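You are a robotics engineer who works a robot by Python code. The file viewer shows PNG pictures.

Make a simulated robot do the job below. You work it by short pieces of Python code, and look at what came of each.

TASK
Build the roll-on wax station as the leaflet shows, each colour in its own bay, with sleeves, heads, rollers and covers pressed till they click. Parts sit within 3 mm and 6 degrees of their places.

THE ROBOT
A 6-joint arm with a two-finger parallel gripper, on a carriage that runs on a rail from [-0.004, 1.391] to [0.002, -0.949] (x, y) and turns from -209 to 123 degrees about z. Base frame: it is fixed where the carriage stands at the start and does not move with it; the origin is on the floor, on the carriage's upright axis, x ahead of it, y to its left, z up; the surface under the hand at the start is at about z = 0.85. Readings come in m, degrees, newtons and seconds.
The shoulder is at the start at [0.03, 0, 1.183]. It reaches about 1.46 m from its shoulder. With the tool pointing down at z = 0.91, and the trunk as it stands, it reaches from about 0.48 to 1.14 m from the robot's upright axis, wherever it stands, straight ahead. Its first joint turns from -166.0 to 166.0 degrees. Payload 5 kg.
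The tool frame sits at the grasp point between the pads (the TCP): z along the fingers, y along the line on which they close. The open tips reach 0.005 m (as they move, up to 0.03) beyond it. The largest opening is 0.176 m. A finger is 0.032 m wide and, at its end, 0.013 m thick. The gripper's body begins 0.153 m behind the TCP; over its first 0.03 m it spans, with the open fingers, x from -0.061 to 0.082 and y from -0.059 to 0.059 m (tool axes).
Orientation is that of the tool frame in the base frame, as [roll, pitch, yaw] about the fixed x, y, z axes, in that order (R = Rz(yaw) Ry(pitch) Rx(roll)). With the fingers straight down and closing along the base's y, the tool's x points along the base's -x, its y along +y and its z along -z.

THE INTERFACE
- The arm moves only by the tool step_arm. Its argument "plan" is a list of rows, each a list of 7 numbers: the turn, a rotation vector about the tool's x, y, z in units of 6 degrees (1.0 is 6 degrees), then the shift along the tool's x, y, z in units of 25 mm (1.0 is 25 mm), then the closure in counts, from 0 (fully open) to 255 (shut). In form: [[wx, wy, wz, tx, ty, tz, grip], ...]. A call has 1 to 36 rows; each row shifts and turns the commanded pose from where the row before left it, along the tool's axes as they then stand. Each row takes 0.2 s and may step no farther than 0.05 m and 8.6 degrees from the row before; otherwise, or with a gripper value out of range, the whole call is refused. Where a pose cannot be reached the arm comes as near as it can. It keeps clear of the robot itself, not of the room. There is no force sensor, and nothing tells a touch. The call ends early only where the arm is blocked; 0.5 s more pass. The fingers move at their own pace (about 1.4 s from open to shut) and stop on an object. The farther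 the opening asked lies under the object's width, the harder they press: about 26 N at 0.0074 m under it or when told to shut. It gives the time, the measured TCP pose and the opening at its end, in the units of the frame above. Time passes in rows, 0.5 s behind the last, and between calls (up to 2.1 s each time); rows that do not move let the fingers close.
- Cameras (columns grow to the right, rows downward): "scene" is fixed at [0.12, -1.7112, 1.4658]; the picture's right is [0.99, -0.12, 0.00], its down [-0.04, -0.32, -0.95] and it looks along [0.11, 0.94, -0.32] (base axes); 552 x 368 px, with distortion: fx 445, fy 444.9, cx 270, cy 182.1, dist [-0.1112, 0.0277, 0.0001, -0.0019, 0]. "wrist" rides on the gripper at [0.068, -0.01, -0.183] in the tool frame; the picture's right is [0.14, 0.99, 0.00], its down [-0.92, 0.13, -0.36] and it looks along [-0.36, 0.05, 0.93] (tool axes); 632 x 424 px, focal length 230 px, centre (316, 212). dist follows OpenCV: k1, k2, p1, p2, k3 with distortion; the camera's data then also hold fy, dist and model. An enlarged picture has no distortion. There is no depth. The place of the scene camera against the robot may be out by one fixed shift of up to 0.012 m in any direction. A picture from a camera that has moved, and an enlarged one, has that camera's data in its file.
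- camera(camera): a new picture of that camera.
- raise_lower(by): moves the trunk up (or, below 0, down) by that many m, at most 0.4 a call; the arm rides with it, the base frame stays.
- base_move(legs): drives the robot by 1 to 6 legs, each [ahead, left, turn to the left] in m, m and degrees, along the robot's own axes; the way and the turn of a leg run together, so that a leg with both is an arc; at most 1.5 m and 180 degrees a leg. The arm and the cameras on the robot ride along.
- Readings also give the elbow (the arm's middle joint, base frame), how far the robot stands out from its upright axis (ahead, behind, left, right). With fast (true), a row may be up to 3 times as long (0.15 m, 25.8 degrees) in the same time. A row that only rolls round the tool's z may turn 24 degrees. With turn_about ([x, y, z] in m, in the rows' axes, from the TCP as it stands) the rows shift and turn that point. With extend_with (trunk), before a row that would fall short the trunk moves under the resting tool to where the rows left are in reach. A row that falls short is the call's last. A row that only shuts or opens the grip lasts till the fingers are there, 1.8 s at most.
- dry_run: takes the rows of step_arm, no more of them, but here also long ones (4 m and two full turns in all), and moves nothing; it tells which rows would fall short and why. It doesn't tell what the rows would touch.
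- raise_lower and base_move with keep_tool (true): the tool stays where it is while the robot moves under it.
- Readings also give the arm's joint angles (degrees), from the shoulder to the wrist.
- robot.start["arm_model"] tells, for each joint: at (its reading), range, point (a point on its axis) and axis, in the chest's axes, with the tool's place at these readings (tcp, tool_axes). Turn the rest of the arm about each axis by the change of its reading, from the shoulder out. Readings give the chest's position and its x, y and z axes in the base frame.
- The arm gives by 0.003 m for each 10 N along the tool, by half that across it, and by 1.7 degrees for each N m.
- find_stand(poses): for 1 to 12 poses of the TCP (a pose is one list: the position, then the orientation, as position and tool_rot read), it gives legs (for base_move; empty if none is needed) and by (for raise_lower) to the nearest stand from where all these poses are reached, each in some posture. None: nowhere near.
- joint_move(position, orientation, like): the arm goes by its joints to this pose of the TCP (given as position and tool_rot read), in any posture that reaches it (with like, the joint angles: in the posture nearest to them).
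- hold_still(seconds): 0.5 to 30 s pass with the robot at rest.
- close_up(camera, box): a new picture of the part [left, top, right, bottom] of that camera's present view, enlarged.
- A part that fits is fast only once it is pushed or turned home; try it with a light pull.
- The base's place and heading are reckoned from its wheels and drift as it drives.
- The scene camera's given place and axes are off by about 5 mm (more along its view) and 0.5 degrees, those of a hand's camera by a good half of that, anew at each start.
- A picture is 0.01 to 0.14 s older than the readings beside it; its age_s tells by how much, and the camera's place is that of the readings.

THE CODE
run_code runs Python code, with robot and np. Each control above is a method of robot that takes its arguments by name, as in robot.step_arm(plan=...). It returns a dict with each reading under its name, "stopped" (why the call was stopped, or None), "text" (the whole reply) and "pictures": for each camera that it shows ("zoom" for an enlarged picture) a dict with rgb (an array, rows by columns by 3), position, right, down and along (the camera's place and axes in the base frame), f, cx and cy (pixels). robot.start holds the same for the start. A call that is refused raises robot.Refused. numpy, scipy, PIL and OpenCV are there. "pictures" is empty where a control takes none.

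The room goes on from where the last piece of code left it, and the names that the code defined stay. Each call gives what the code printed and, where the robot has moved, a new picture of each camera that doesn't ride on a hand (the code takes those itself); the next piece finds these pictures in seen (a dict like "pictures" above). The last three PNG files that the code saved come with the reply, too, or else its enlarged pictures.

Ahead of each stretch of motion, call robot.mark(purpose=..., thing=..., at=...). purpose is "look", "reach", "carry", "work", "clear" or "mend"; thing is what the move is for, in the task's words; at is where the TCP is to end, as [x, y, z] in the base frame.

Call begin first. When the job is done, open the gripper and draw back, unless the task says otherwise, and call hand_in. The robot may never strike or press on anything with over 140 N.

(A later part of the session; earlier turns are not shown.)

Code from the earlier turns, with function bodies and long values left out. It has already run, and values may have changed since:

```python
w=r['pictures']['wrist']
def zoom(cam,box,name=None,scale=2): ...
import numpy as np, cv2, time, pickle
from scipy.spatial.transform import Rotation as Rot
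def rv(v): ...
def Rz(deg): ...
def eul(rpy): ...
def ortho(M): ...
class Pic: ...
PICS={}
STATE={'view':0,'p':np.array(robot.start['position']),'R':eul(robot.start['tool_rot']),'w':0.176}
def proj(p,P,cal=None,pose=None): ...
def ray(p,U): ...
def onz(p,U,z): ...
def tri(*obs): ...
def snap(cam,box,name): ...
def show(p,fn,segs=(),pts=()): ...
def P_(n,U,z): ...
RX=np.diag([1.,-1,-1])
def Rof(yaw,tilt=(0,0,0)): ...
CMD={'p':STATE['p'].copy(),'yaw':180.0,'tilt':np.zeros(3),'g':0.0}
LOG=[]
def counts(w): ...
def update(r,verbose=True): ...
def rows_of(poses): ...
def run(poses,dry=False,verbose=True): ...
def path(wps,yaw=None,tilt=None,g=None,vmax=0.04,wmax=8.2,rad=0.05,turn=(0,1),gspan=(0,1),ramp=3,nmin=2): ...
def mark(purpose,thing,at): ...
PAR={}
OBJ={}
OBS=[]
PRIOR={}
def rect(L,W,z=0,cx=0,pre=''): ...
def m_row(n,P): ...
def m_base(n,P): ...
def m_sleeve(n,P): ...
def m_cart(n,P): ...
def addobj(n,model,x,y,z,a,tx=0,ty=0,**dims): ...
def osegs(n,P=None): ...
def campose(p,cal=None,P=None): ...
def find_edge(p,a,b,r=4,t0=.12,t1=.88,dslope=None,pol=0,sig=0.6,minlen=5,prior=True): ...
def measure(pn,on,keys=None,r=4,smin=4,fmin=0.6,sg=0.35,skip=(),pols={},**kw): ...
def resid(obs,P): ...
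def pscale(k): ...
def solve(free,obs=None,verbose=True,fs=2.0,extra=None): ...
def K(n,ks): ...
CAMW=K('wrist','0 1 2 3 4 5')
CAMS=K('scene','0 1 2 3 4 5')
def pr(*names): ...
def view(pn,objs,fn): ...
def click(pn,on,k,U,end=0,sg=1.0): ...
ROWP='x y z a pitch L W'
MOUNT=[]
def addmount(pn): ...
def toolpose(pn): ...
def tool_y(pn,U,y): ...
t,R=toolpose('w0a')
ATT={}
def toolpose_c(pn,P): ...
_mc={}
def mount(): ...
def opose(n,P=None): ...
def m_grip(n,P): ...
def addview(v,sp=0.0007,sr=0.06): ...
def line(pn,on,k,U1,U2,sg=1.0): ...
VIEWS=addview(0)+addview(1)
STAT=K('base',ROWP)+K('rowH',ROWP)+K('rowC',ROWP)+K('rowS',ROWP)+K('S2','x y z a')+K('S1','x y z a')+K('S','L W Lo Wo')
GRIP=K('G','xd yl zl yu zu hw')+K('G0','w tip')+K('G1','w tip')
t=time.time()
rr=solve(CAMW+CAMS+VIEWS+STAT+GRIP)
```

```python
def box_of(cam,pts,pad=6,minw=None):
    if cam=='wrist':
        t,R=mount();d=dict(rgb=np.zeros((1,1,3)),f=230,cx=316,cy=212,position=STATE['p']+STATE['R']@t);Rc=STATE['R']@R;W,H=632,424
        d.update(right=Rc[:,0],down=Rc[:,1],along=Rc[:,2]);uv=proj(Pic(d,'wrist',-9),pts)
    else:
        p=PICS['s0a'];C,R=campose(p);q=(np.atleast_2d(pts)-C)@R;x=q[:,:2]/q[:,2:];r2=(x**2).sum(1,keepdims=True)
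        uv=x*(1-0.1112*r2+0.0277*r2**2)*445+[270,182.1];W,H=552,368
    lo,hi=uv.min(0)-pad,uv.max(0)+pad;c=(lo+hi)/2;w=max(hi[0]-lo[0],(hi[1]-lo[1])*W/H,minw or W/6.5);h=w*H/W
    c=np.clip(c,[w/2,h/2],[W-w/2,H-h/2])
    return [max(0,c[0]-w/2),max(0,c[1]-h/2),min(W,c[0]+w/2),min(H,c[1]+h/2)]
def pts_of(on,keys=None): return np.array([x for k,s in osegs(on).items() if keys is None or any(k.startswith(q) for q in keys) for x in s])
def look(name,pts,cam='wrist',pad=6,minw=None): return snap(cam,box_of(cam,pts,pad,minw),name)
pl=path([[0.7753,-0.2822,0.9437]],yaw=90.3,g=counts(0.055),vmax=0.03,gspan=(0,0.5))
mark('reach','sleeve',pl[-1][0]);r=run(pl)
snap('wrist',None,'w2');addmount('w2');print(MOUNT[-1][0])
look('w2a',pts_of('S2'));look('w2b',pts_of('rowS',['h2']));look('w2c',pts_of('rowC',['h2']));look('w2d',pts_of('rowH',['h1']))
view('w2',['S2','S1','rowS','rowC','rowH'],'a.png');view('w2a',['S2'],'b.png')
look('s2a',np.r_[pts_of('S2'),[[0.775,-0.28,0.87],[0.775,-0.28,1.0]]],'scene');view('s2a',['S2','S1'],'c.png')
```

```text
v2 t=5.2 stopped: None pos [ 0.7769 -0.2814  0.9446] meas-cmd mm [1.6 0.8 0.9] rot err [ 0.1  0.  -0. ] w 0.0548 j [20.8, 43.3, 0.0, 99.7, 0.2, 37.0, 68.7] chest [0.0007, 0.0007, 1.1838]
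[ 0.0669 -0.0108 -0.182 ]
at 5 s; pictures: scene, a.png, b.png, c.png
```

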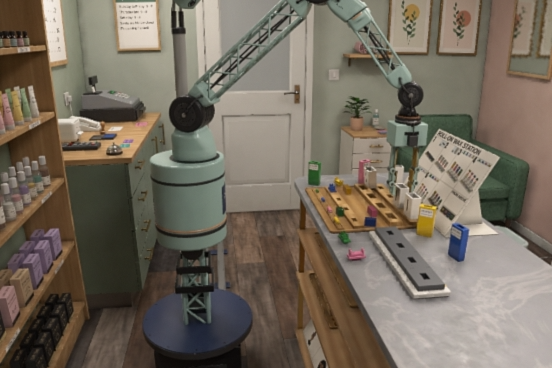

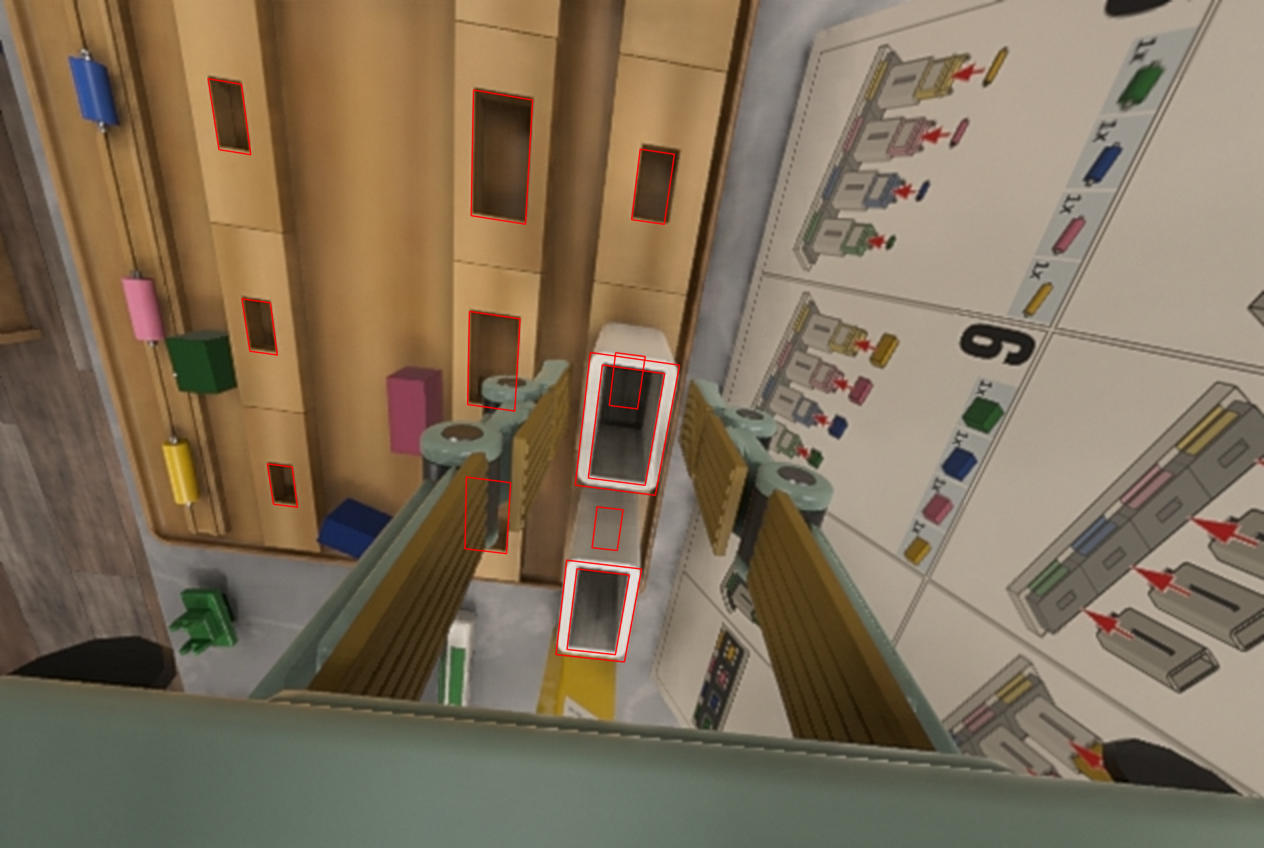

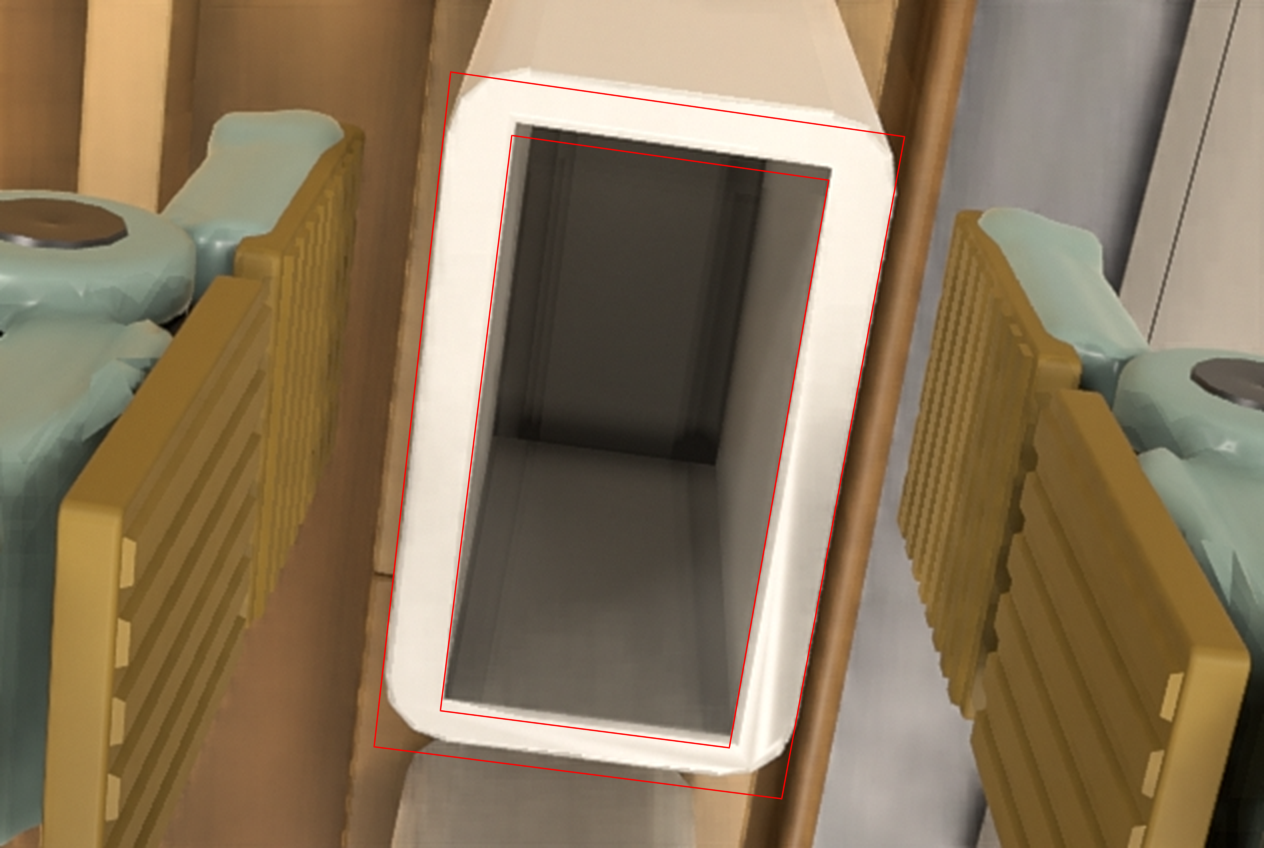

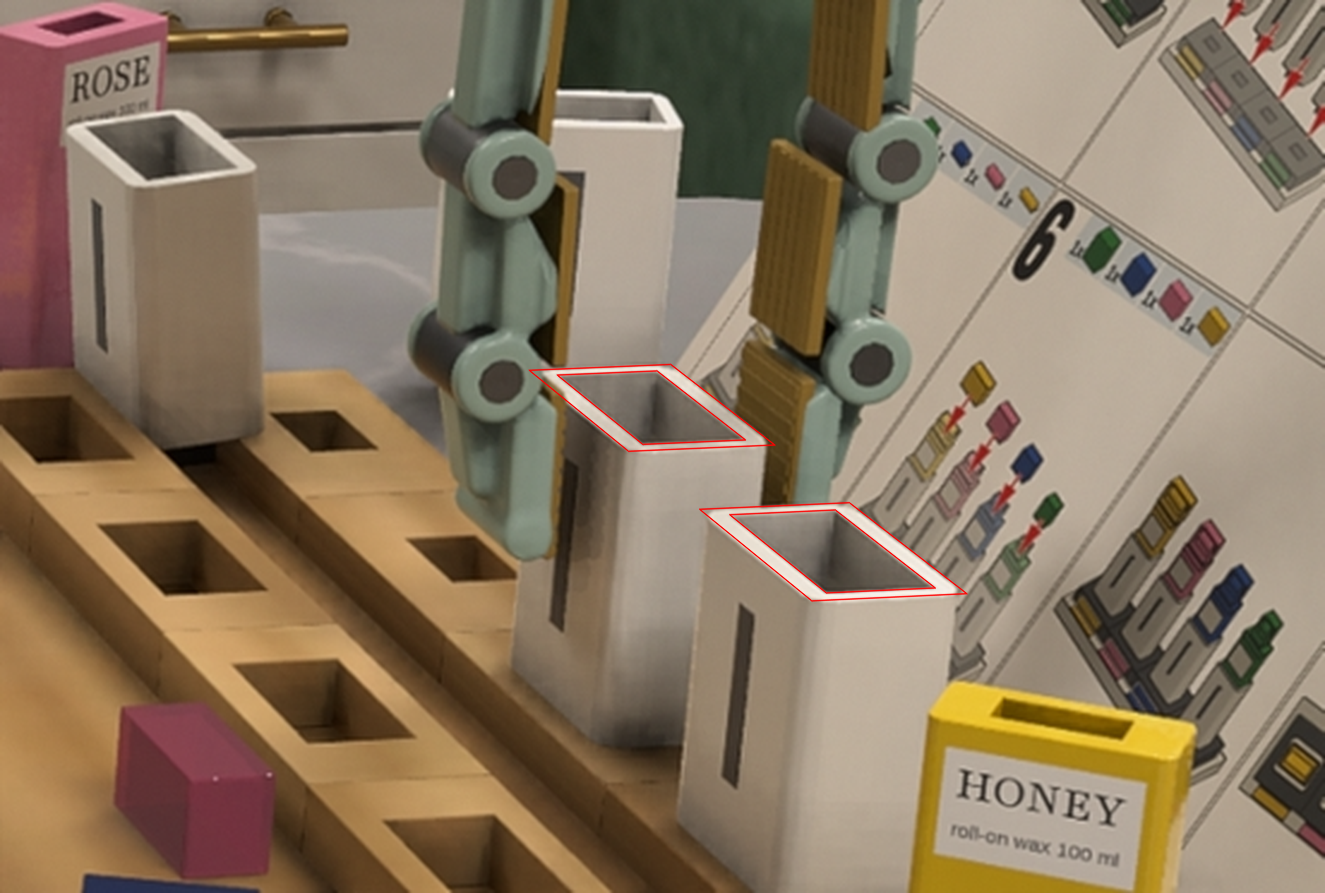

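```python
def sub(objs=None,pics=None,views=None): return [o for o in OBS if (objs is None or o['o'] in objs) and (pics is None or o['p'] in pics) and (views is None or PICS[o['p']].view in views)]
def localize(vis,rs=(8,3,2),free=(),verbose=True,**kw):
    v=PICS[list(vis)[0]].view;fv=addview(v)+list(free)
    kw.setdefault('smin',2.5)
    for rr in rs:
        for pn,d in vis.items():
            for on,keys in d.items(): measure(pn,on,keys,r=rr if PICS[pn].f>400 else max(1.5,rr/3),**kw)
        solve(fv,sub(views=[v])+[o for o in OBS if o['p'] in vis and PICS[o['p']].view!=v],verbose=verbose and rr==rs[-1],fs=max(2,rr))
    if verbose: pr('v%d'%v)
    return toolpose_c(list(vis)[0],PAR)
def where(pn):
    t,R=toolpose_c(pn,PAR);p=PICS[pn];L=[l for l in LOG if l['view']==p.view][0]['cmd']
    e=np.degrees(Rot.from_matrix(R@Rof(L['yaw'],L['tilt']).T).as_rotvec())
    print(pn,'tool',np.round(1000*t,1),'minus cmd',np.round(1000*(t-L['p']),1),'rot',np.round(e,2));return t,R
def inhand(on,pn):
    t,R=toolpose_c(pn,PAR);R=R@RX;a,Q=opose(on);Q=R.T@Q
    print(on,'in hand frame mm',np.round(1000*R.T@(a-t),1),'yaw %.2f'%np.degrees(np.arctan2(Q[1,0],Q[0,0])),'tilt',np.round(np.degrees([-Q[1,2],Q[0,2]]),2))
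localize({'w2a':{'S2':['i']},'w2b':{'rowS':['h2']},'w2c':{'rowC':['h2']},'w2d':{'rowH':['h1']}})
addobj('G2',m_grip,0,0,0,0,w=0.0548,tip=0.03);ATT['G2']='w2';PRIOR['G2.w']=(0.055,0.0004)
for k,U in [('duLb',(514,177)),('dlLb',(502,379)),('duRb',(898,159)),('dlRb',(870,363))]: click('s2a','G2',k,U,sg=.6)
line('w2a','G2','tipL',(363,150),(345,380));line('w2a','G2','tipR',(955,230),(900,505))
measure('s2a','S1',['i'],r=2);measure('s2a','S2',['i'],r=2)
VIEWS+=addview(2);GRIP+=K('G2','w tip')
solve(CAMW+CAMS+VIEWS+STAT+GRIP);pr('wrist','scene','v0','v1','v2','G2','S','S2','base','rowS')
where('w1');where('w2');inhand('S2','w2')
view('w2b',['rowS'],'a.png');view('w2a',['S2','G2'],'b.png')
```

```text
n 14 median px 0.14 rms 0.29 bad []
v2 0=-0.74(0.53) 1=-1.36(0.40) 2=1.67(0.18) 3=-0.48(0.09) 4=-0.79(0.13) 5=0.36(0.08)
n 263 median px 0.14 rms 0.48 bad [('w0g', 'base', 'h3+w', [1.5, 0.2]), ('w0g', 'base', 'h3+l', [1.5, 1.6]), ('w0i', 'rowS', 'h2+l', [1.5, 1.8]), ('s0a', 'rowS', 'h2-w', [1.8, 1.9])]
wrist 0=2.67(0.70) 1=-1.17(0.65) 2=-1.28(0.53) 3=2.71(0.14) 4=-3.26(0.25) 5=-0.03(0.64)
scene 0=2.91(0.41) 1=1.00(0.86) 2=1.30(0.87) 3=1.25(1.70) 4=4.65(1.18) 5=-7.12(3.26)
v0 0=0.66(0.67) 1=-1.50(0.83) 2=-0.85(0.61) 3=0.25(0.54) 4=0.16(0.52) 5=0.98(0.50)
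v1 0=1.89(0.69) 1=1.45(0.70) 2=-0.12(0.61) 3=0.03(0.45) 4=0.27(0.44) 5=-1.04(0.42)
v2 0=-0.62(0.77) 1=-0.96(0.74) 2=1.10(0.62) 3=-0.28(0.45) 4=-0.40(0.45) 5=0.07(0.48)
G2 x=0.00 y=0.00 z=0.00 a=0.00 tx=0.00 ty=0.00 w=54.58(0.20) tip=29.68(0.58)
S L=50.98(0.11) W=25.11(0.06) Lo=59.58(0.13) Wo=35.68(0.15)
S2 x=775.55(0.47) y=-281.53(0.46) z=945.96(0.83) a=90.15(0.12) tx=0.00 ty=0.00
base x=634.26(0.63) y=-663.90(1.03) z=884.71(0.91) a=88.14(0.05) tx=0.00 ty=0.00 pitch=88.09(0.19) L=30.99(0.10) W=16.98(0.06) Lo=348.00 Wo=70.00
rowS x=774.90(0.51) y=-232.41(0.44) z=871.40(0.91) a=90.82(0.09) tx=0.00 ty=0.00 pitch=99.86(0.21) L=31.31(0.09) W=16.56(0.14)
w1 tool [ 772.3 -282.2 1070.1] minus cmd [0.3 0.8 0.1] rot [ 0.15  0.63 -0.2 ]
w2 tool [ 776.2 -281.3  943.9] minus cmd [0.9 0.9 0.2] rot [ 0.09 -0.02  0.08]
S2 in hand frame mm [-0.2  0.6  2.1] yaw -0.23 tilt [0.02 0.09]
at 5 s; pictures: a.png, b.png
```

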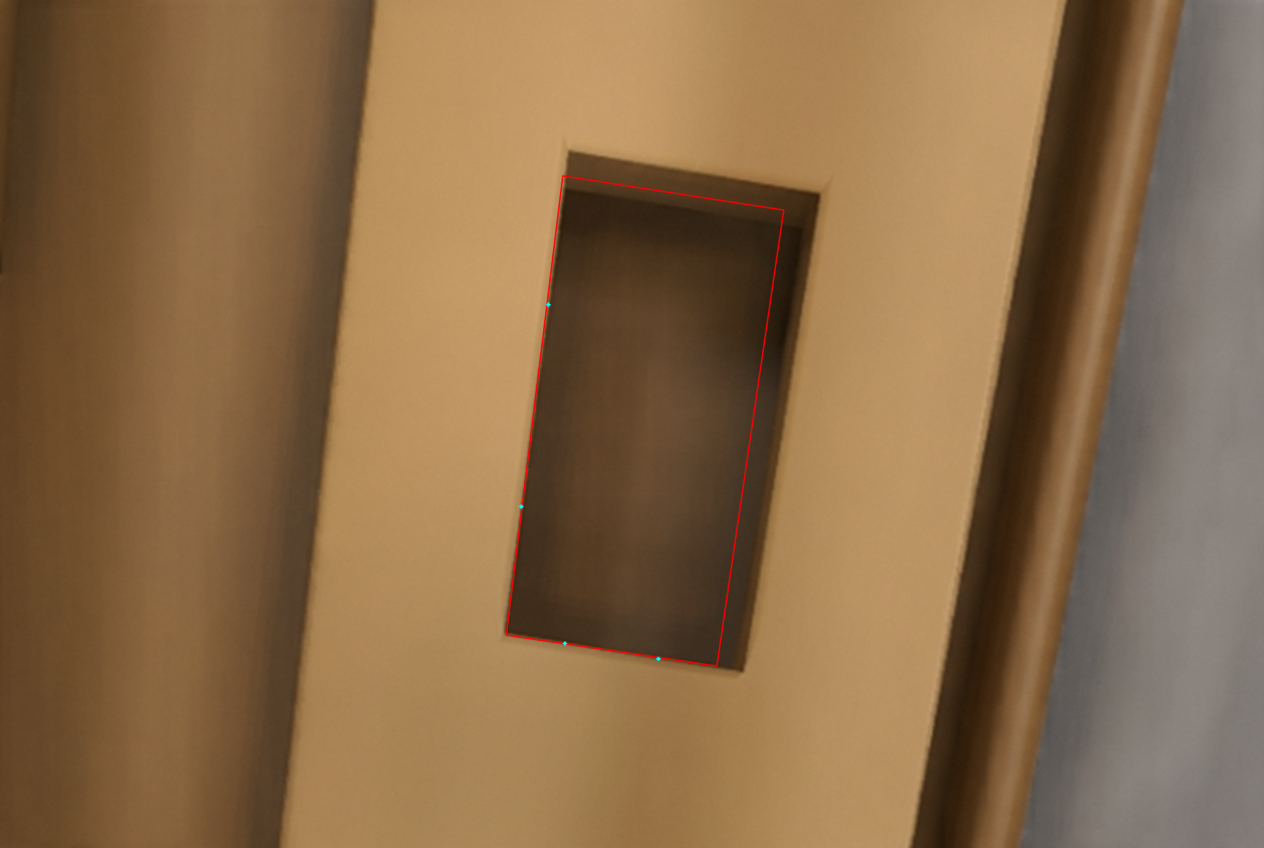

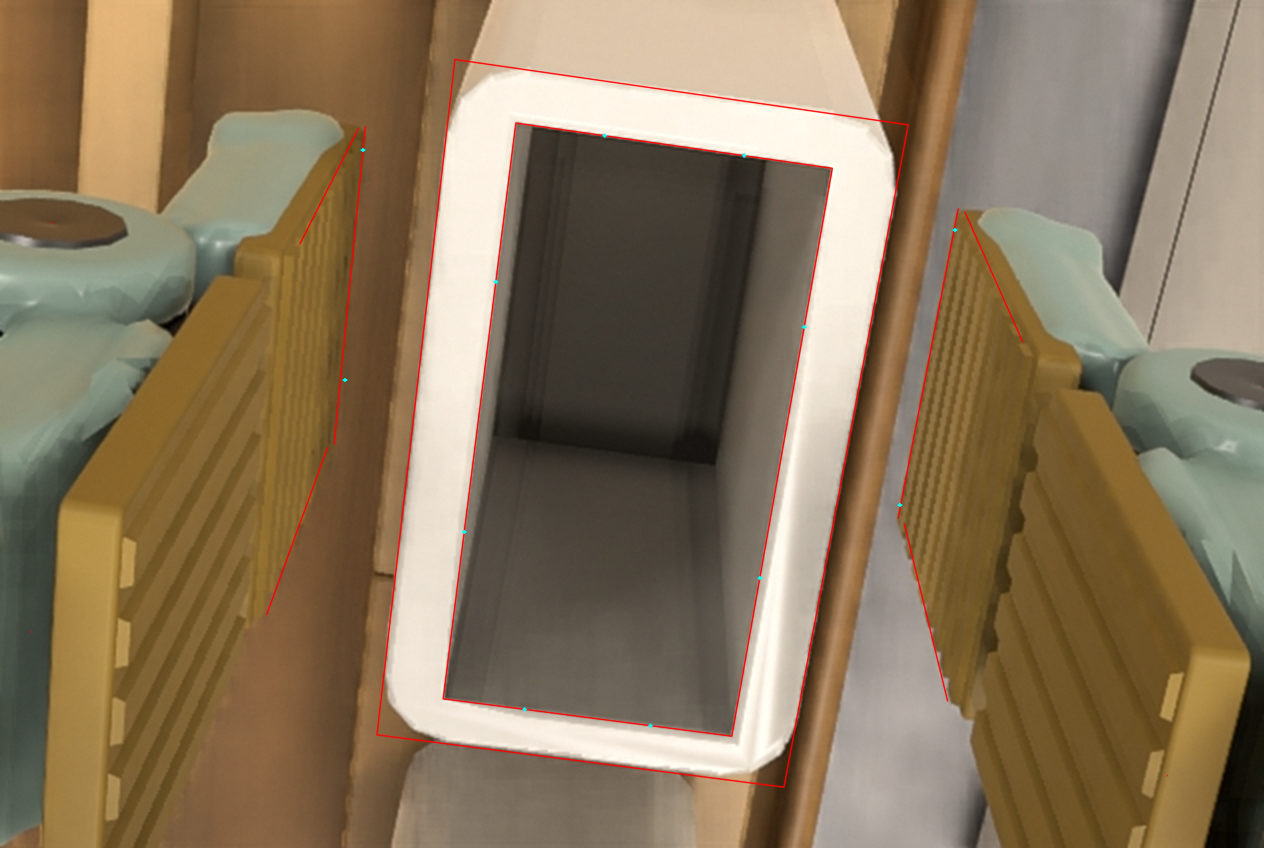

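```python
PAR.update({'rowS.L':0.033,'rowS.W':0.019,'rowS.a':90.14,'rowS.x':0.7755,'rowS.y':-0.2316})
for pn,keys in [('w0i',['h2']),('w1c',['h2']),('w1g',['h3']),('s0a',['h2','h3']),('w2b',['h2'])]: measure(pn,'rowS',keys,r=3,smin=2.5)
def m_base(n,P):
    d=m_row(n,P);p=P[n+'.pitch'];W=P[n+'.Wo']/2
    for i in range(4):
        for s,k in[(1,'+w'),(-1,'-w')]: d['e%d%s'%(i,k)]=(np.array([(i-2)*p,s*W,0]),np.array([(i-1)*p,s*W,0]))
    d['end-']=(np.array([-P[n+'.Lo']/2,W,0]),np.array([-P[n+'.Lo']/2,-W,0]));d['end+']=(np.array([P[n+'.Lo']/2,W,0]),np.array([P[n+'.Lo']/2,-W,0]))
    return d
OBJ['base']=m_base;PAR['base.Lo']=0.352
solve(CAMW+CAMS+VIEWS+STAT+GRIP);pr('rowS','base')
def bay(i):  # 3 green, 2 blue, 1 pink, 0 yellow
    t,R=opose('base');return t+R@np.array([(i-1.5)*PAR['base.pitch'],0,0])
def grip(g,n=1): return [(CMD['p'].copy(),CMD['yaw'],CMD['tilt'].copy(),float(g))]*n
mark('reach','sleeve',CMD['p']);r=run(grip(255))
snap('wrist',None,'w3');addmount('w3');look('w3a',pts_of('S2'));view('w3a',['S2'],'a.png')
tg=bay(3)+[-0.0007,-0.0008,0.0723+0.010+0.016];print(tg)
pl=path([[*CMD['p'][:2],1.06],[tg[0],tg[1],1.06],tg],yaw=268.14,rad=[0.045,0.05],turn=(0.17,0.9));print(len(pl),run(pl,dry=True))
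```

```text
n 269 median px 0.13 rms 0.44 bad [('w0g', 'base', 'h3+w', [1.4, 0.2]), ('w0g', 'base', 'h3+l', [1.5, 1.6])]
rowS x=775.49(0.49) y=-231.56(0.44) z=871.04(0.91) a=90.10(0.06) tx=0.00 ty=0.00 pitch=99.88(0.21) L=32.92(0.07) W=18.91(0.05)
base x=634.28(0.63) y=-663.82(1.02) z=884.66(0.91) a=88.13(0.05) tx=0.00 ty=0.00 pitch=88.09(0.18) L=30.99(0.10) W=16.98(0.06) Lo=352.00 Wo=70.00
v3 t=6.0 stopped: None pos [ 0.7772 -0.2814  0.9445] meas-cmd mm [1.9 0.8 0.8] rot err [ 0.  -0.1 -0. ] w 0.0362 j [20.8, 43.3, 0.0, 99.7, 0.2, 36.9, 68.7] chest [0.0009, 0.0006, 1.1838]
[ 0.6379 -0.5326  0.983 ]
28 every row is in reach
at 6 s; pictures: scene, a.png
```

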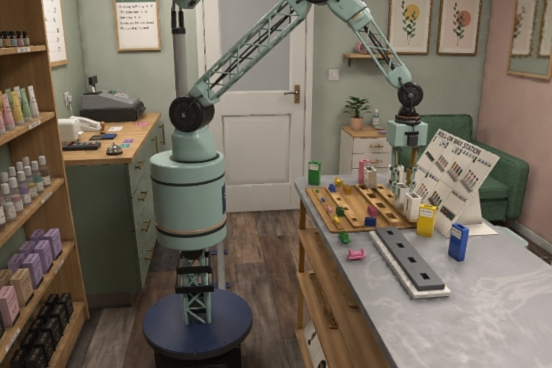

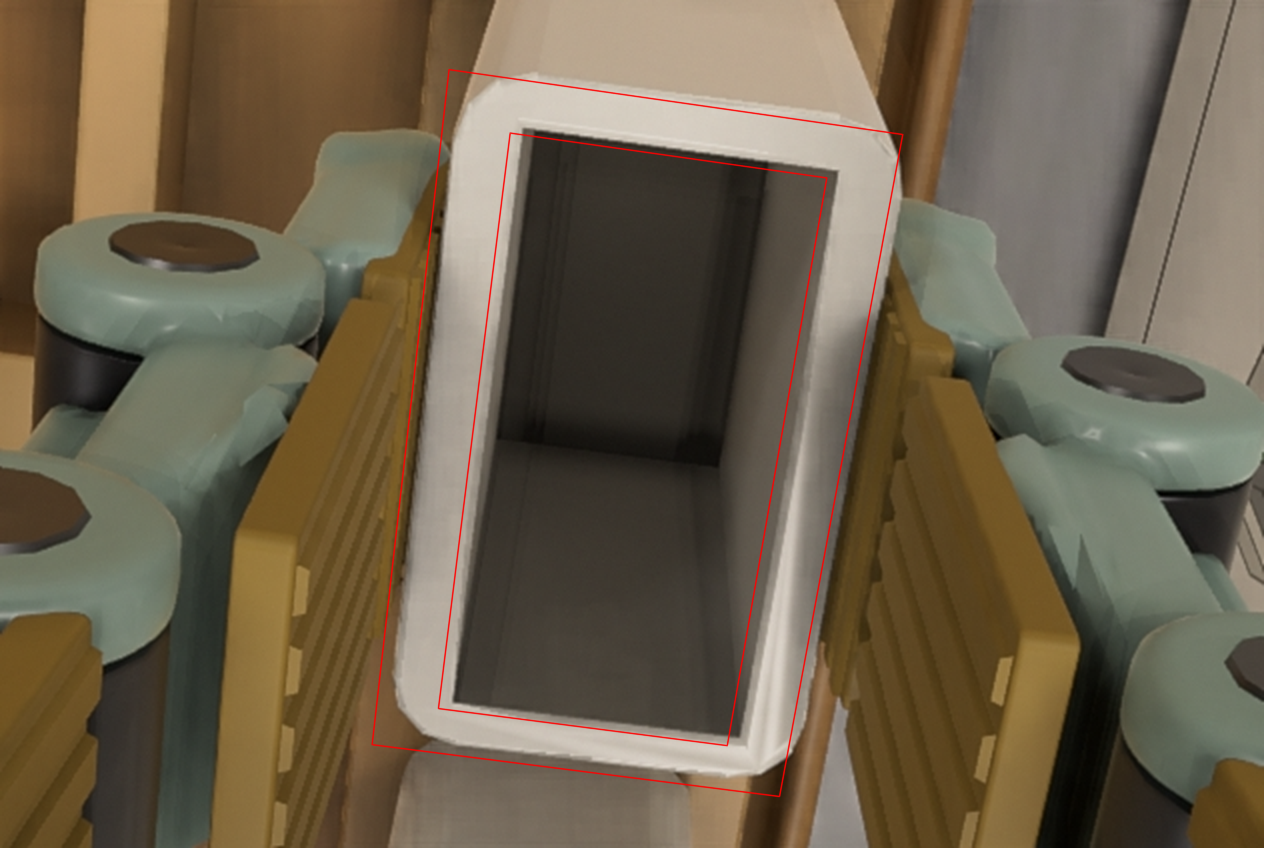

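```python
mark('carry','sleeve',tg);r=run(pl)
snap('wrist',None,'w4');addmount('w4');view('w4',['base'],'a.png')
addobj('S2h',m_sleeve,0,0,0.002,0);ATT['S2h']='w4'
look('w4a',pts_of('S2h'));look('w4b',pts_of('base',['h2']),minw=100);look('w4c',pts_of('base',['e2']),pad=2);look('w4d',pts_of('base',['e3']),pad=2)
view('w4d',['base','S2h'],'b.png')
look('s4a',[bay(3)+[0,0,-0.01],bay(3)+[0,0,0.11]],'scene');view('s4a',['base','S2h'],'c.png')
```

```text
v4 t=12.0 stopped: None pos [ 0.6396 -0.5314  0.983 ] meas-cmd mm [1.7 1.2 0. ] rot err [-0.41 -0.19  0.16] w 0.0362 j [41.0, 41.4, 0.0, 97.4, -0.4, 40.9, -128.9] chest [0.0008, 0.0007, 1.1838]
at 12 s; pictures: scene, a.png, b.png, c.png
```

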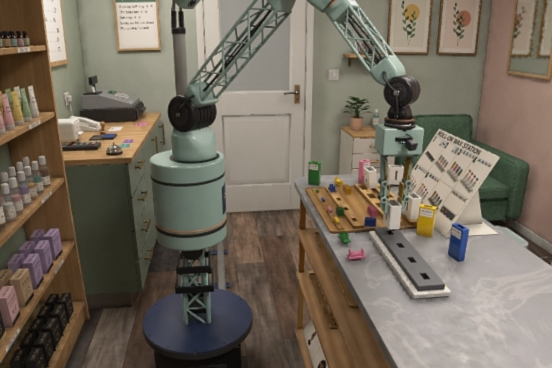

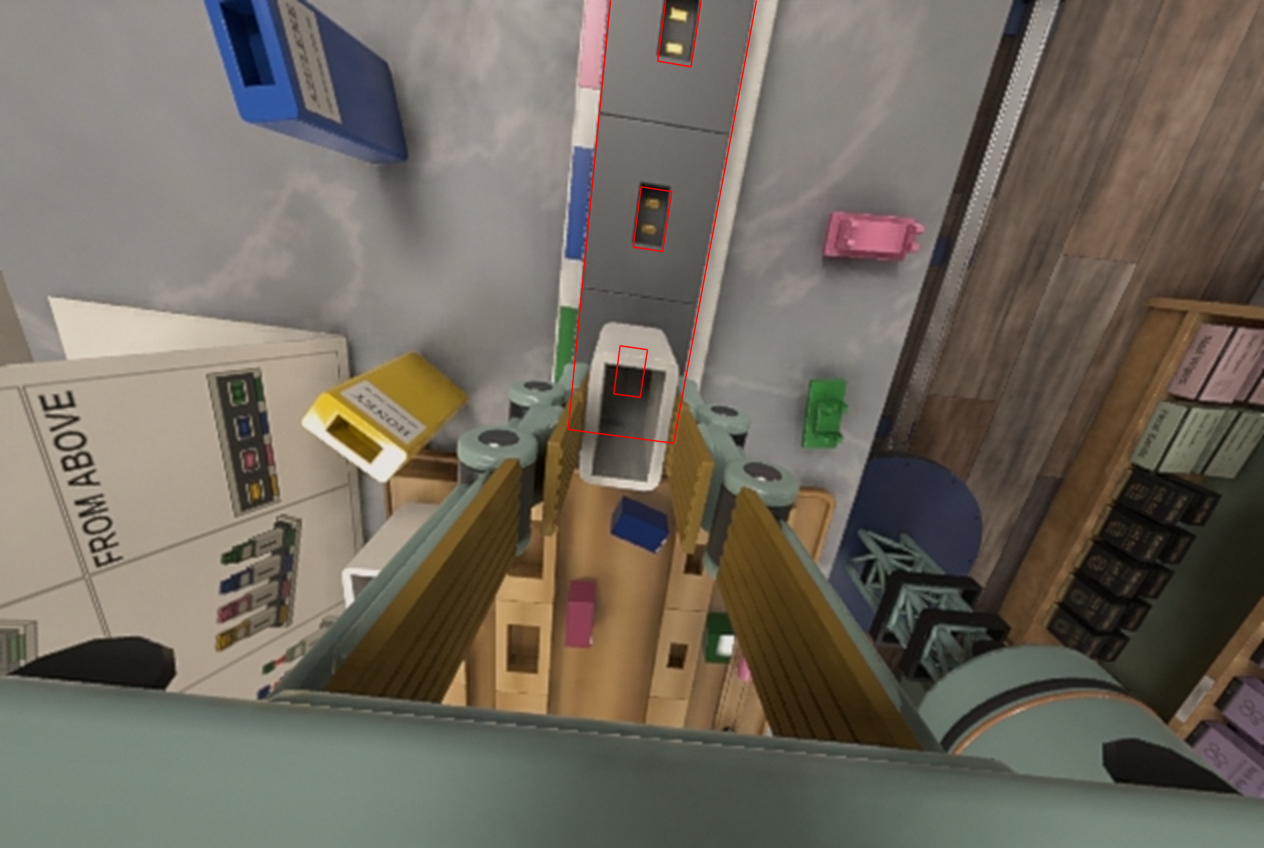

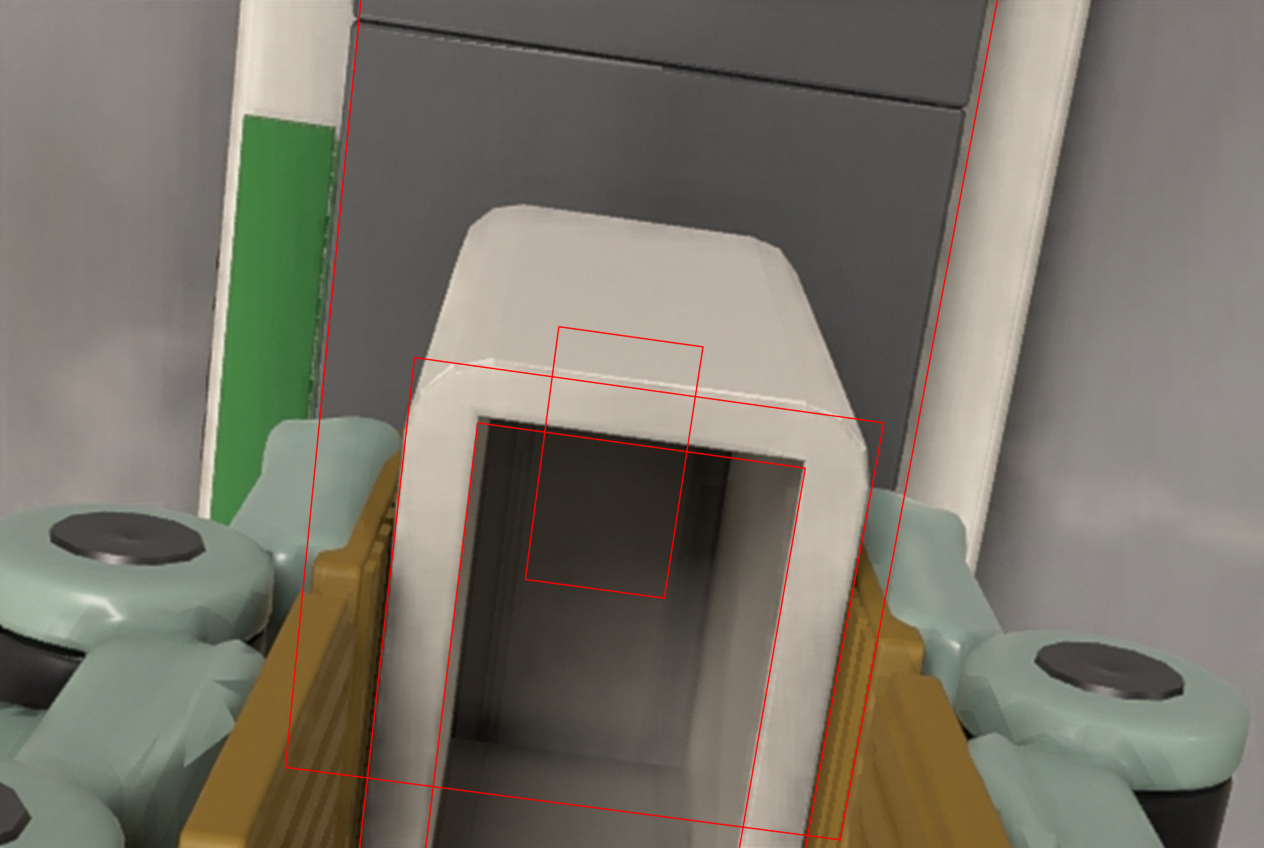

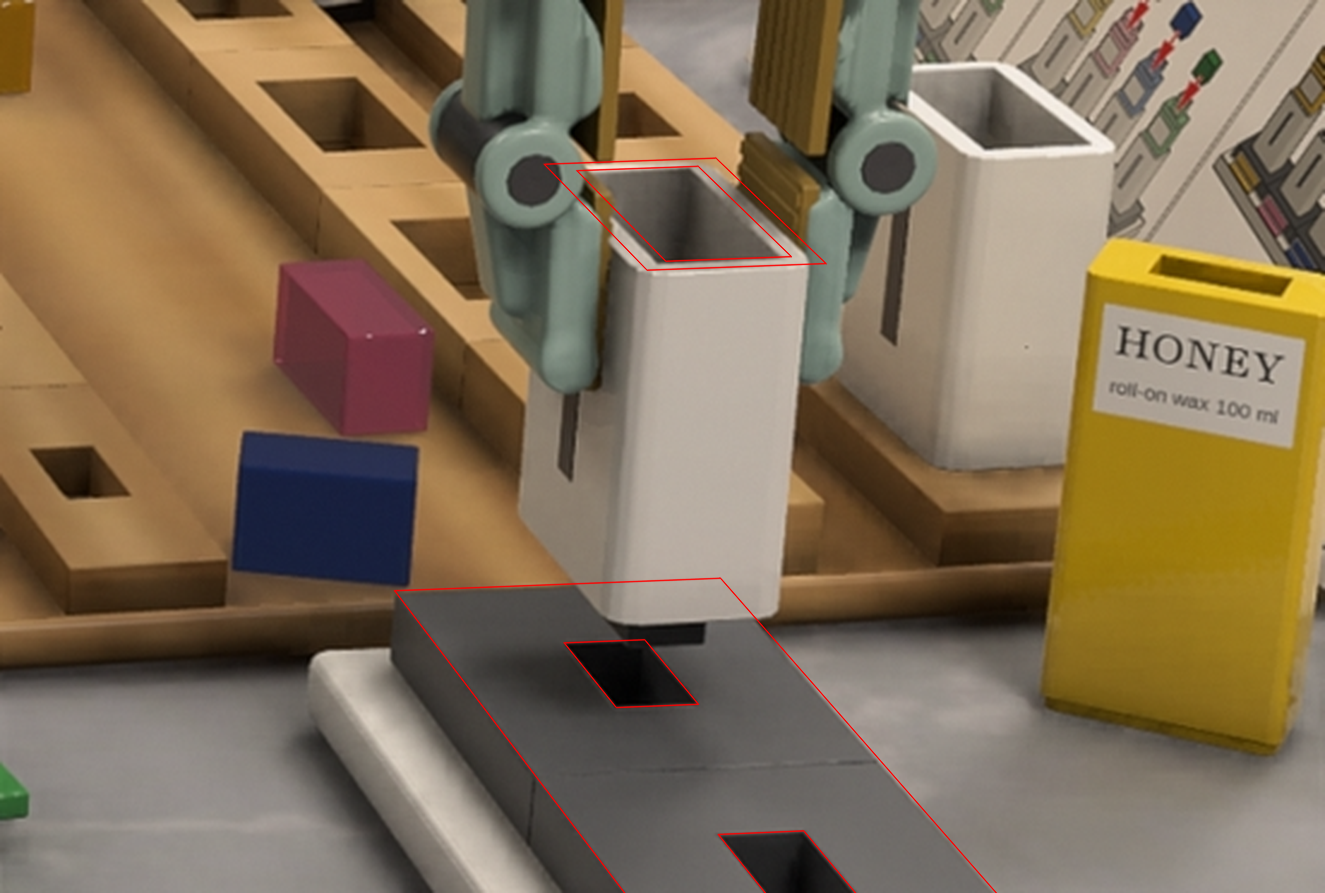

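```python
def m_sleeve(n,P):
    d=rect(P['S.L'],P['S.W'],0,0,'i');d.update(rect(P['S.Lo'],P['S.Wo'],-0.0004,0,'o'))
    b=rect(P['S.Lb'],P['S.Wb'],-P['S.H'],0,'b')
    for k,(A,B) in b.items():
        u=(B-A)/np.linalg.norm(B-A);d[k]=(A+u*0.006,B-u*0.006)
    d.update(rect(P['S.L'],P['S.W'],-P['S.D'],0,'f'))
    zp=-P['S.H']-P['S.PH'];pl=rect(P['S.PL'],P['S.PW'],zp,0,'p');d.update(pl)
    for k,(A,B) in pl.items(): d['q'+k[1:]]=(A+[0,0,0.001],A+[0,0,P['S.PH']*0.55])
    for k,(A,B) in rect(P['S.L'],P['S.W'],0,0,'v').items(): d[k]=(A,A-[0,0,P['S.D']])
    return d
for n in ['S1','S2','S2h']:OBJ[n]=m_sleeve
PAR.update({'S.H':0.075,'S.D':0.071,'S.PH':0.010,'S.PL':0.030,'S.PW':0.016,'S.Lb':0.0598,'S.Wb':0.0358})
look('w4e',pts_of('base',['h1']),minw=100);look('w4f',np.r_[pts_of('rowC',['h1']),pts_of('rowH',['h1'])]);look('s4b',[bay(3),bay(3)+[0,0,0.02]],'scene',minw=60)
localize({'w4b':{'base':['h2']},'w4e':{'base':['h1-w','h1+w','h1+l']},'w4f':{'rowC':['h1'],'rowH':['h1']}},rs=(14,5,2))
for rr in (6,2):
    measure('w4a','S2h',['i'],r=rr);measure('w4d','S2h',['i+l','b+l'],r=rr);solve(K('S2h','x y z a'),sub(['S2h']))
pr('S2h')
view('w4a',['S2h'],'a.png');view('s4b',['base','S2h'],'b.png');view('w4b',['base'],'c.png')
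```

```text
n 14 median px 0.21 rms 0.31 bad []
v4 0=2.03(0.42) 1=0.25(0.52) 2=1.88(0.12) 3=-0.71(0.15) 4=1.47(0.15) 5=0.54(0.11)
n 5 median px 0.04 rms 0.05 bad []
n 6 median px 0.07 rms 0.08 bad []
S2h x=0.43(0.05) y=0.09(0.03) z=1.51(0.16) a=0.01(0.13) tx=0.00 ty=0.00
at 12 s; pictures: a.png, b.png, c.png
```

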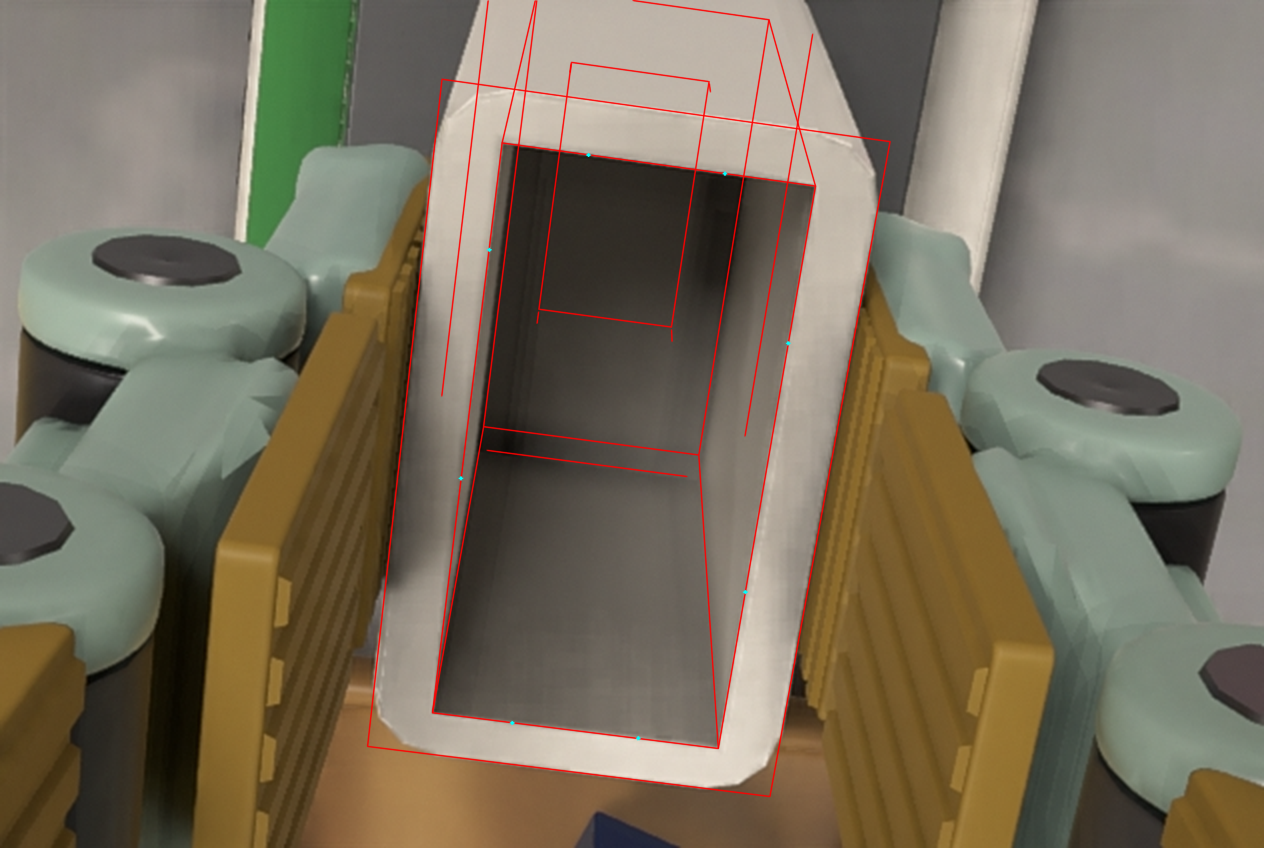

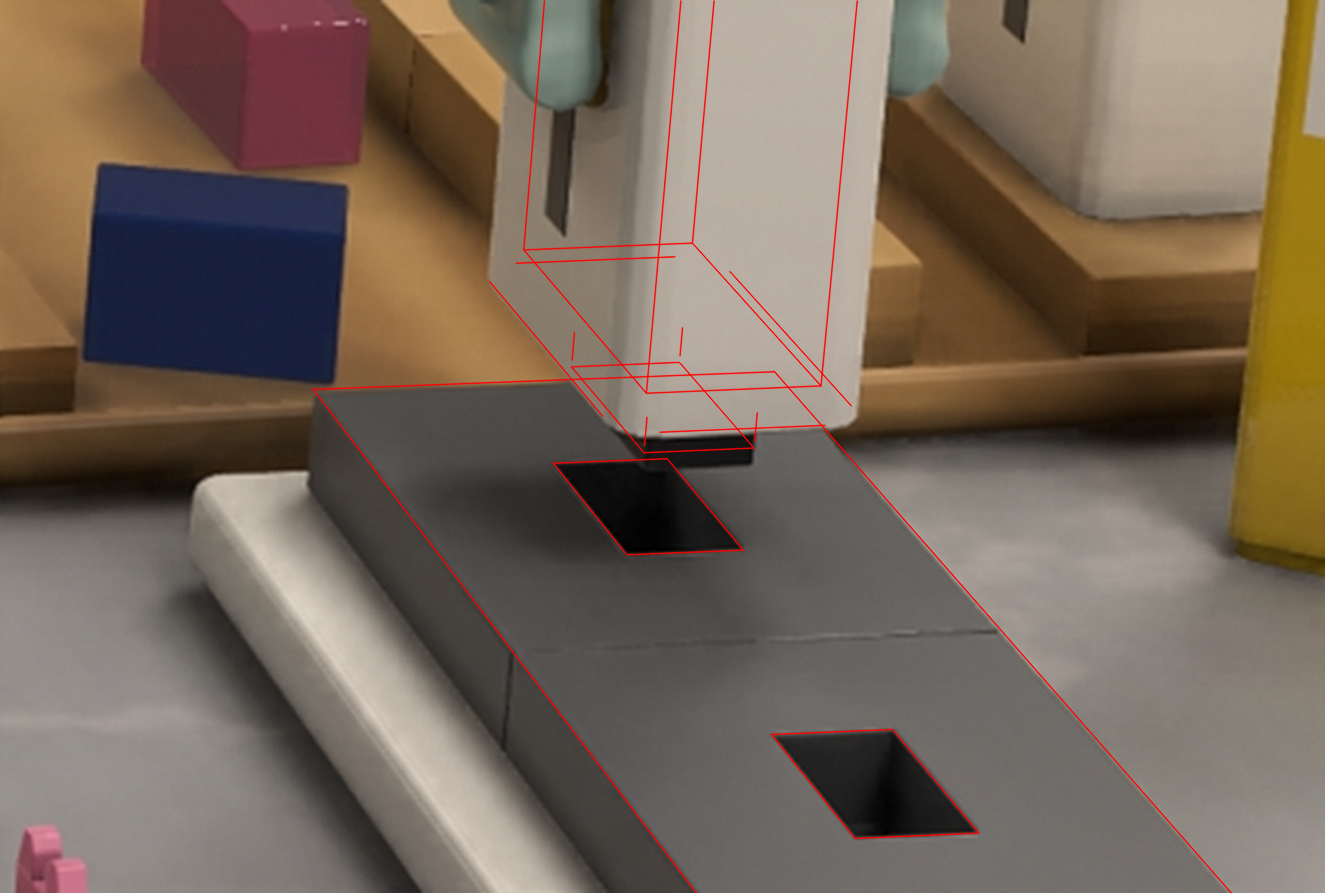

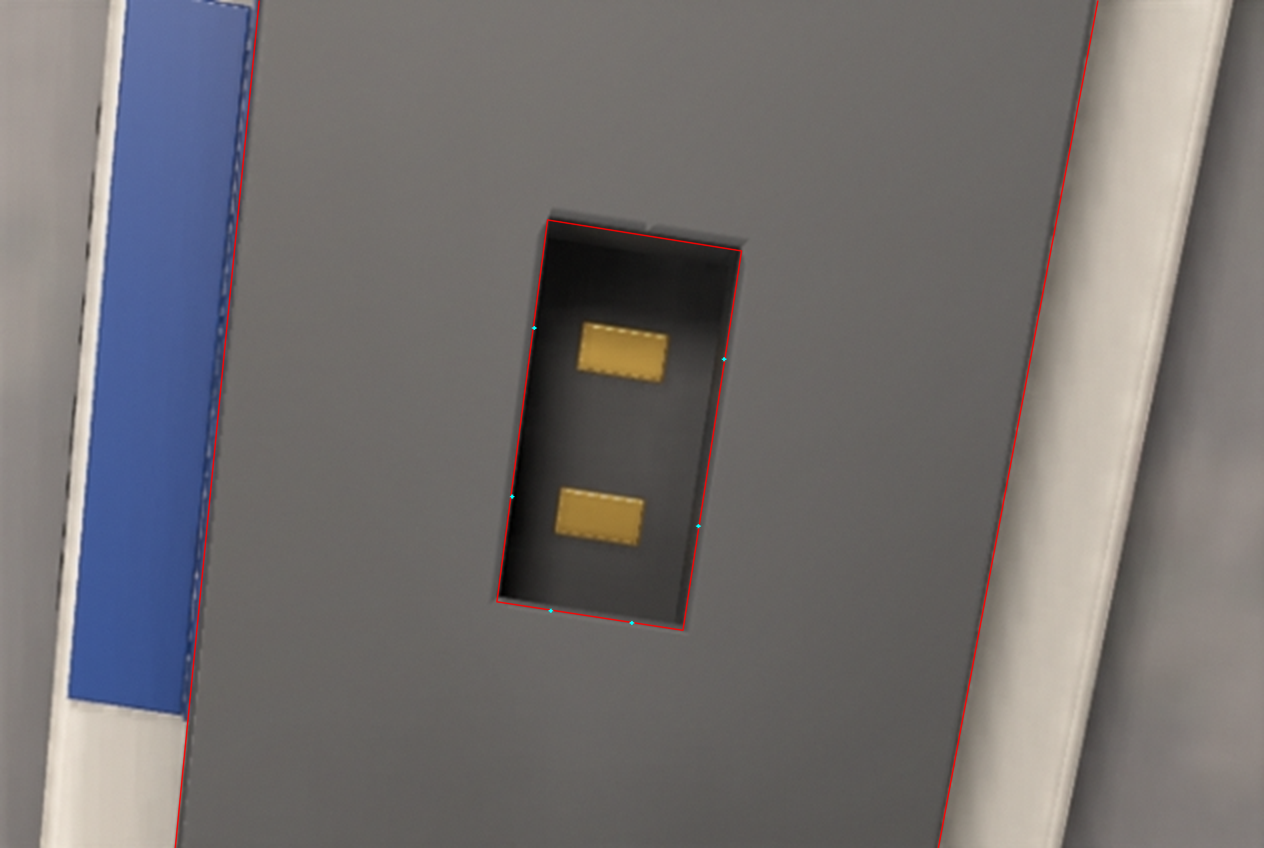

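```python
PAR['S.PH']=0.012
print(measure('s4b','S2h',['p+l','q+w','q+l','b+l','b-w'],r=3,smin=1.5),measure('s4a','S2h',['i+l','i+w','i-l'],r=2),measure('s4b','base',['h2','h3-l','h3+w','h3-w'],r=2))
print(measure('w4c','base',['e2','h2-l','h2+w','h2-w'],r=3),measure('w4e','base',['e1'],r=3),measure('w4d','base',['e3'],r=3,t0=0.02,t1=0.4))
print(measure('w0e','base',['e2-w','e3-w','e2+w','e3+w','end+'],r=2,smin=2),measure('w1f','base',['e2-w','e3-w','end+'],r=2,smin=2))
addobj('G4',m_grip,0,0,0,0,w=0.036,tip=0.0295);ATT['G4']='w4';PRIOR['G4.w']=(0.036,0.0005)
for pn,k,U,sg in [('w4a','dlLf',(167,259),1),('w4a','dlRf',(1108,385),1),('s4a','dlRf',(533,180),.6),('s4a','dlLf',(888,167),.6)]: click(pn,'G4',k,U,sg=sg)
VIEWS+=addview(4);GRIP+=K('G4','w tip');STAT+=K('base','Wo Lo')+K('S','H PH Lb');PRIOR['S.Lb']=(0.0598,0.0002)
PRIOR['S2h.tx']=(0,0.1);PRIOR['S2h.ty']=(0,0.3);PRIOR['S2h.y']=(0,0.0002);PRIOR['S2h.a']=(0,0.2)
measure('w2a','S2',['i'],r=2)
rr=solve(CAMW+CAMS+VIEWS+STAT+GRIP+K('S2h','x y z a tx ty'));pr('wrist','scene','v0','v1','v2','v4','G4','S','S2h','base','rowS')
for o,x in zip(OBS,rr):
    if o['o'] in('S2h','G4'):print(o['p'],o['k'],np.round(x,1),end='; ')
print();where('w2');where('w4')
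def plug_err(on,target,depth):
    t,R=opose(on);q=t+R@[0,0,-depth];print('lower end minus target mm',np.round(1000*(q-target),2),'yaw %.2f'%(np.degrees(np.arctan2(R[1,0],R[0,0]))%180),'tilt',np.round(np.degrees([-R[1,2],R[0,2]]),2));return q-target
plug_err('S2h',bay(3),PAR['S.H']+PAR['S.PH'])
view('s4b',['base','S2h'],'b.png')
```

```text
['b-w', 'b+l', 'p+l', 'q+w', 'q+l'] ['i+w', 'i-l'] ['h2+w', 'h2-l', 'h2-w', 'h2+l', 'h3+w', 'h3-l', 'h3-w']
['h2+w', 'h2-l', 'h2-w', 'e2+w', 'e2-w'] ['e1+w', 'e1-w'] ['e3+w', 'e3-w']
['e2+w', 'e2-w', 'e3+w', 'e3-w', 'end+'] ['e2-w', 'e3-w']
n 323 median px 0.14 rms 0.44 bad [('w0g', 'base', 'h3+w', [1.7, 0.4]), ('s4a', 'S2h', 'i+w', [1.5, 0.7])]
wrist 0=2.50(0.57) 1=-0.83(0.54) 2=-1.92(0.51) 3=2.74(0.11) 4=-2.58(0.24) 5=-0.26(0.62)
scene 0=2.66(0.33) 1=1.00(0.75) 2=1.11(0.68) 3=0.85(1.37) 4=4.72(0.95) 5=-10.79(2.39)
v0 0=0.62(0.55) 1=-1.39(0.77) 2=-1.34(0.51) 3=-0.32(0.48) 4=-0.11(0.50) 5=1.16(0.44)
v1 0=2.11(0.61) 1=1.66(0.67) 2=-0.55(0.51) 3=0.47(0.40) 4=0.41(0.38) 5=-1.22(0.36)
v2 0=-0.09(0.73) 1=-0.89(0.69) 2=0.59(0.54) 3=0.13(0.39) 4=-0.34(0.38) 5=-0.28(0.39)
v4 0=1.13(0.66) 1=0.16(0.82) 2=1.37(0.51) 3=-0.29(0.44) 4=0.08(0.53) 5=0.35(0.39)
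G4 x=0.00 y=0.00 z=0.00 a=0.00 tx=0.00 ty=0.00 w=35.44(0.27) tip=30.76(0.57)
S L=51.04(0.09) W=25.15(0.05) Lo=59.73(0.11) Wo=35.90(0.14) H=76.12(0.21) D=71.00 PH=12.12(0.14) PL=30.00 PW=16.00 Lb=59.69(0.18) Wb=35.80
S2h x=-0.16(0.14) y=-0.08(0.04) z=1.96(0.62) a=0.04(0.11) tx=0.09(0.06) ty=0.05(0.08)
base x=634.61(0.48) y=-665.12(0.67) z=884.36(0.78) a=88.14(0.04) tx=0.00 ty=0.00 pitch=88.31(0.14) L=31.21(0.07) W=16.90(0.04) Lo=352.12(0.64) Wo=70.11(0.12)
rowS x=776.02(0.42) y=-232.01(0.38) z=870.61(0.79) a=90.12(0.05) tx=0.00 ty=0.00 pitch=100.09(0.16) L=32.99(0.06) W=18.96(0.05)
w4a i+w [-0.3 -0. ]; w4a i-l [-0.2 -0.4]; w4a i-w [ 0. -0.]; w4a i+l [-0.1 -0.1]; w4d i+l [-0.  -0.1]; w4d b+l [-0.1 -0.1]; s4b b-w [-0.1 -0.1]; s4b b+l [ 0.7 -0.2]; s4b p+l [-0.  0.]; s4b q+w [-0.4 -0.1]; s4b q+l [0.2 0.4]; s4a i+w [1.5 0.7]; s4a i-l [-0.2  0.2]; w4a dlLf [ 0.1 -1.4]; w4a dlRf [ 0.8 -0.6]; s4a dlRf [ 0.5 -0.2]; s4a dlLf [ 0.8 -0.1]; 
w2 tool [ 776.7 -281.8  943.6] minus cmd [ 1.4  0.4 -0.1] rot [ 0.09 -0.03  0.1 ]
w4 tool [ 639.2 -533.3  983.8] minus cmd [ 1.3 -0.7  0.8] rot [-0.38 -0.15  0.03]
lower end minus target mm [ 0.56 -0.89 13.14] yaw 88.21 tilt [-0.33 -0.24]
at 12 s; pictures: b.png
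```

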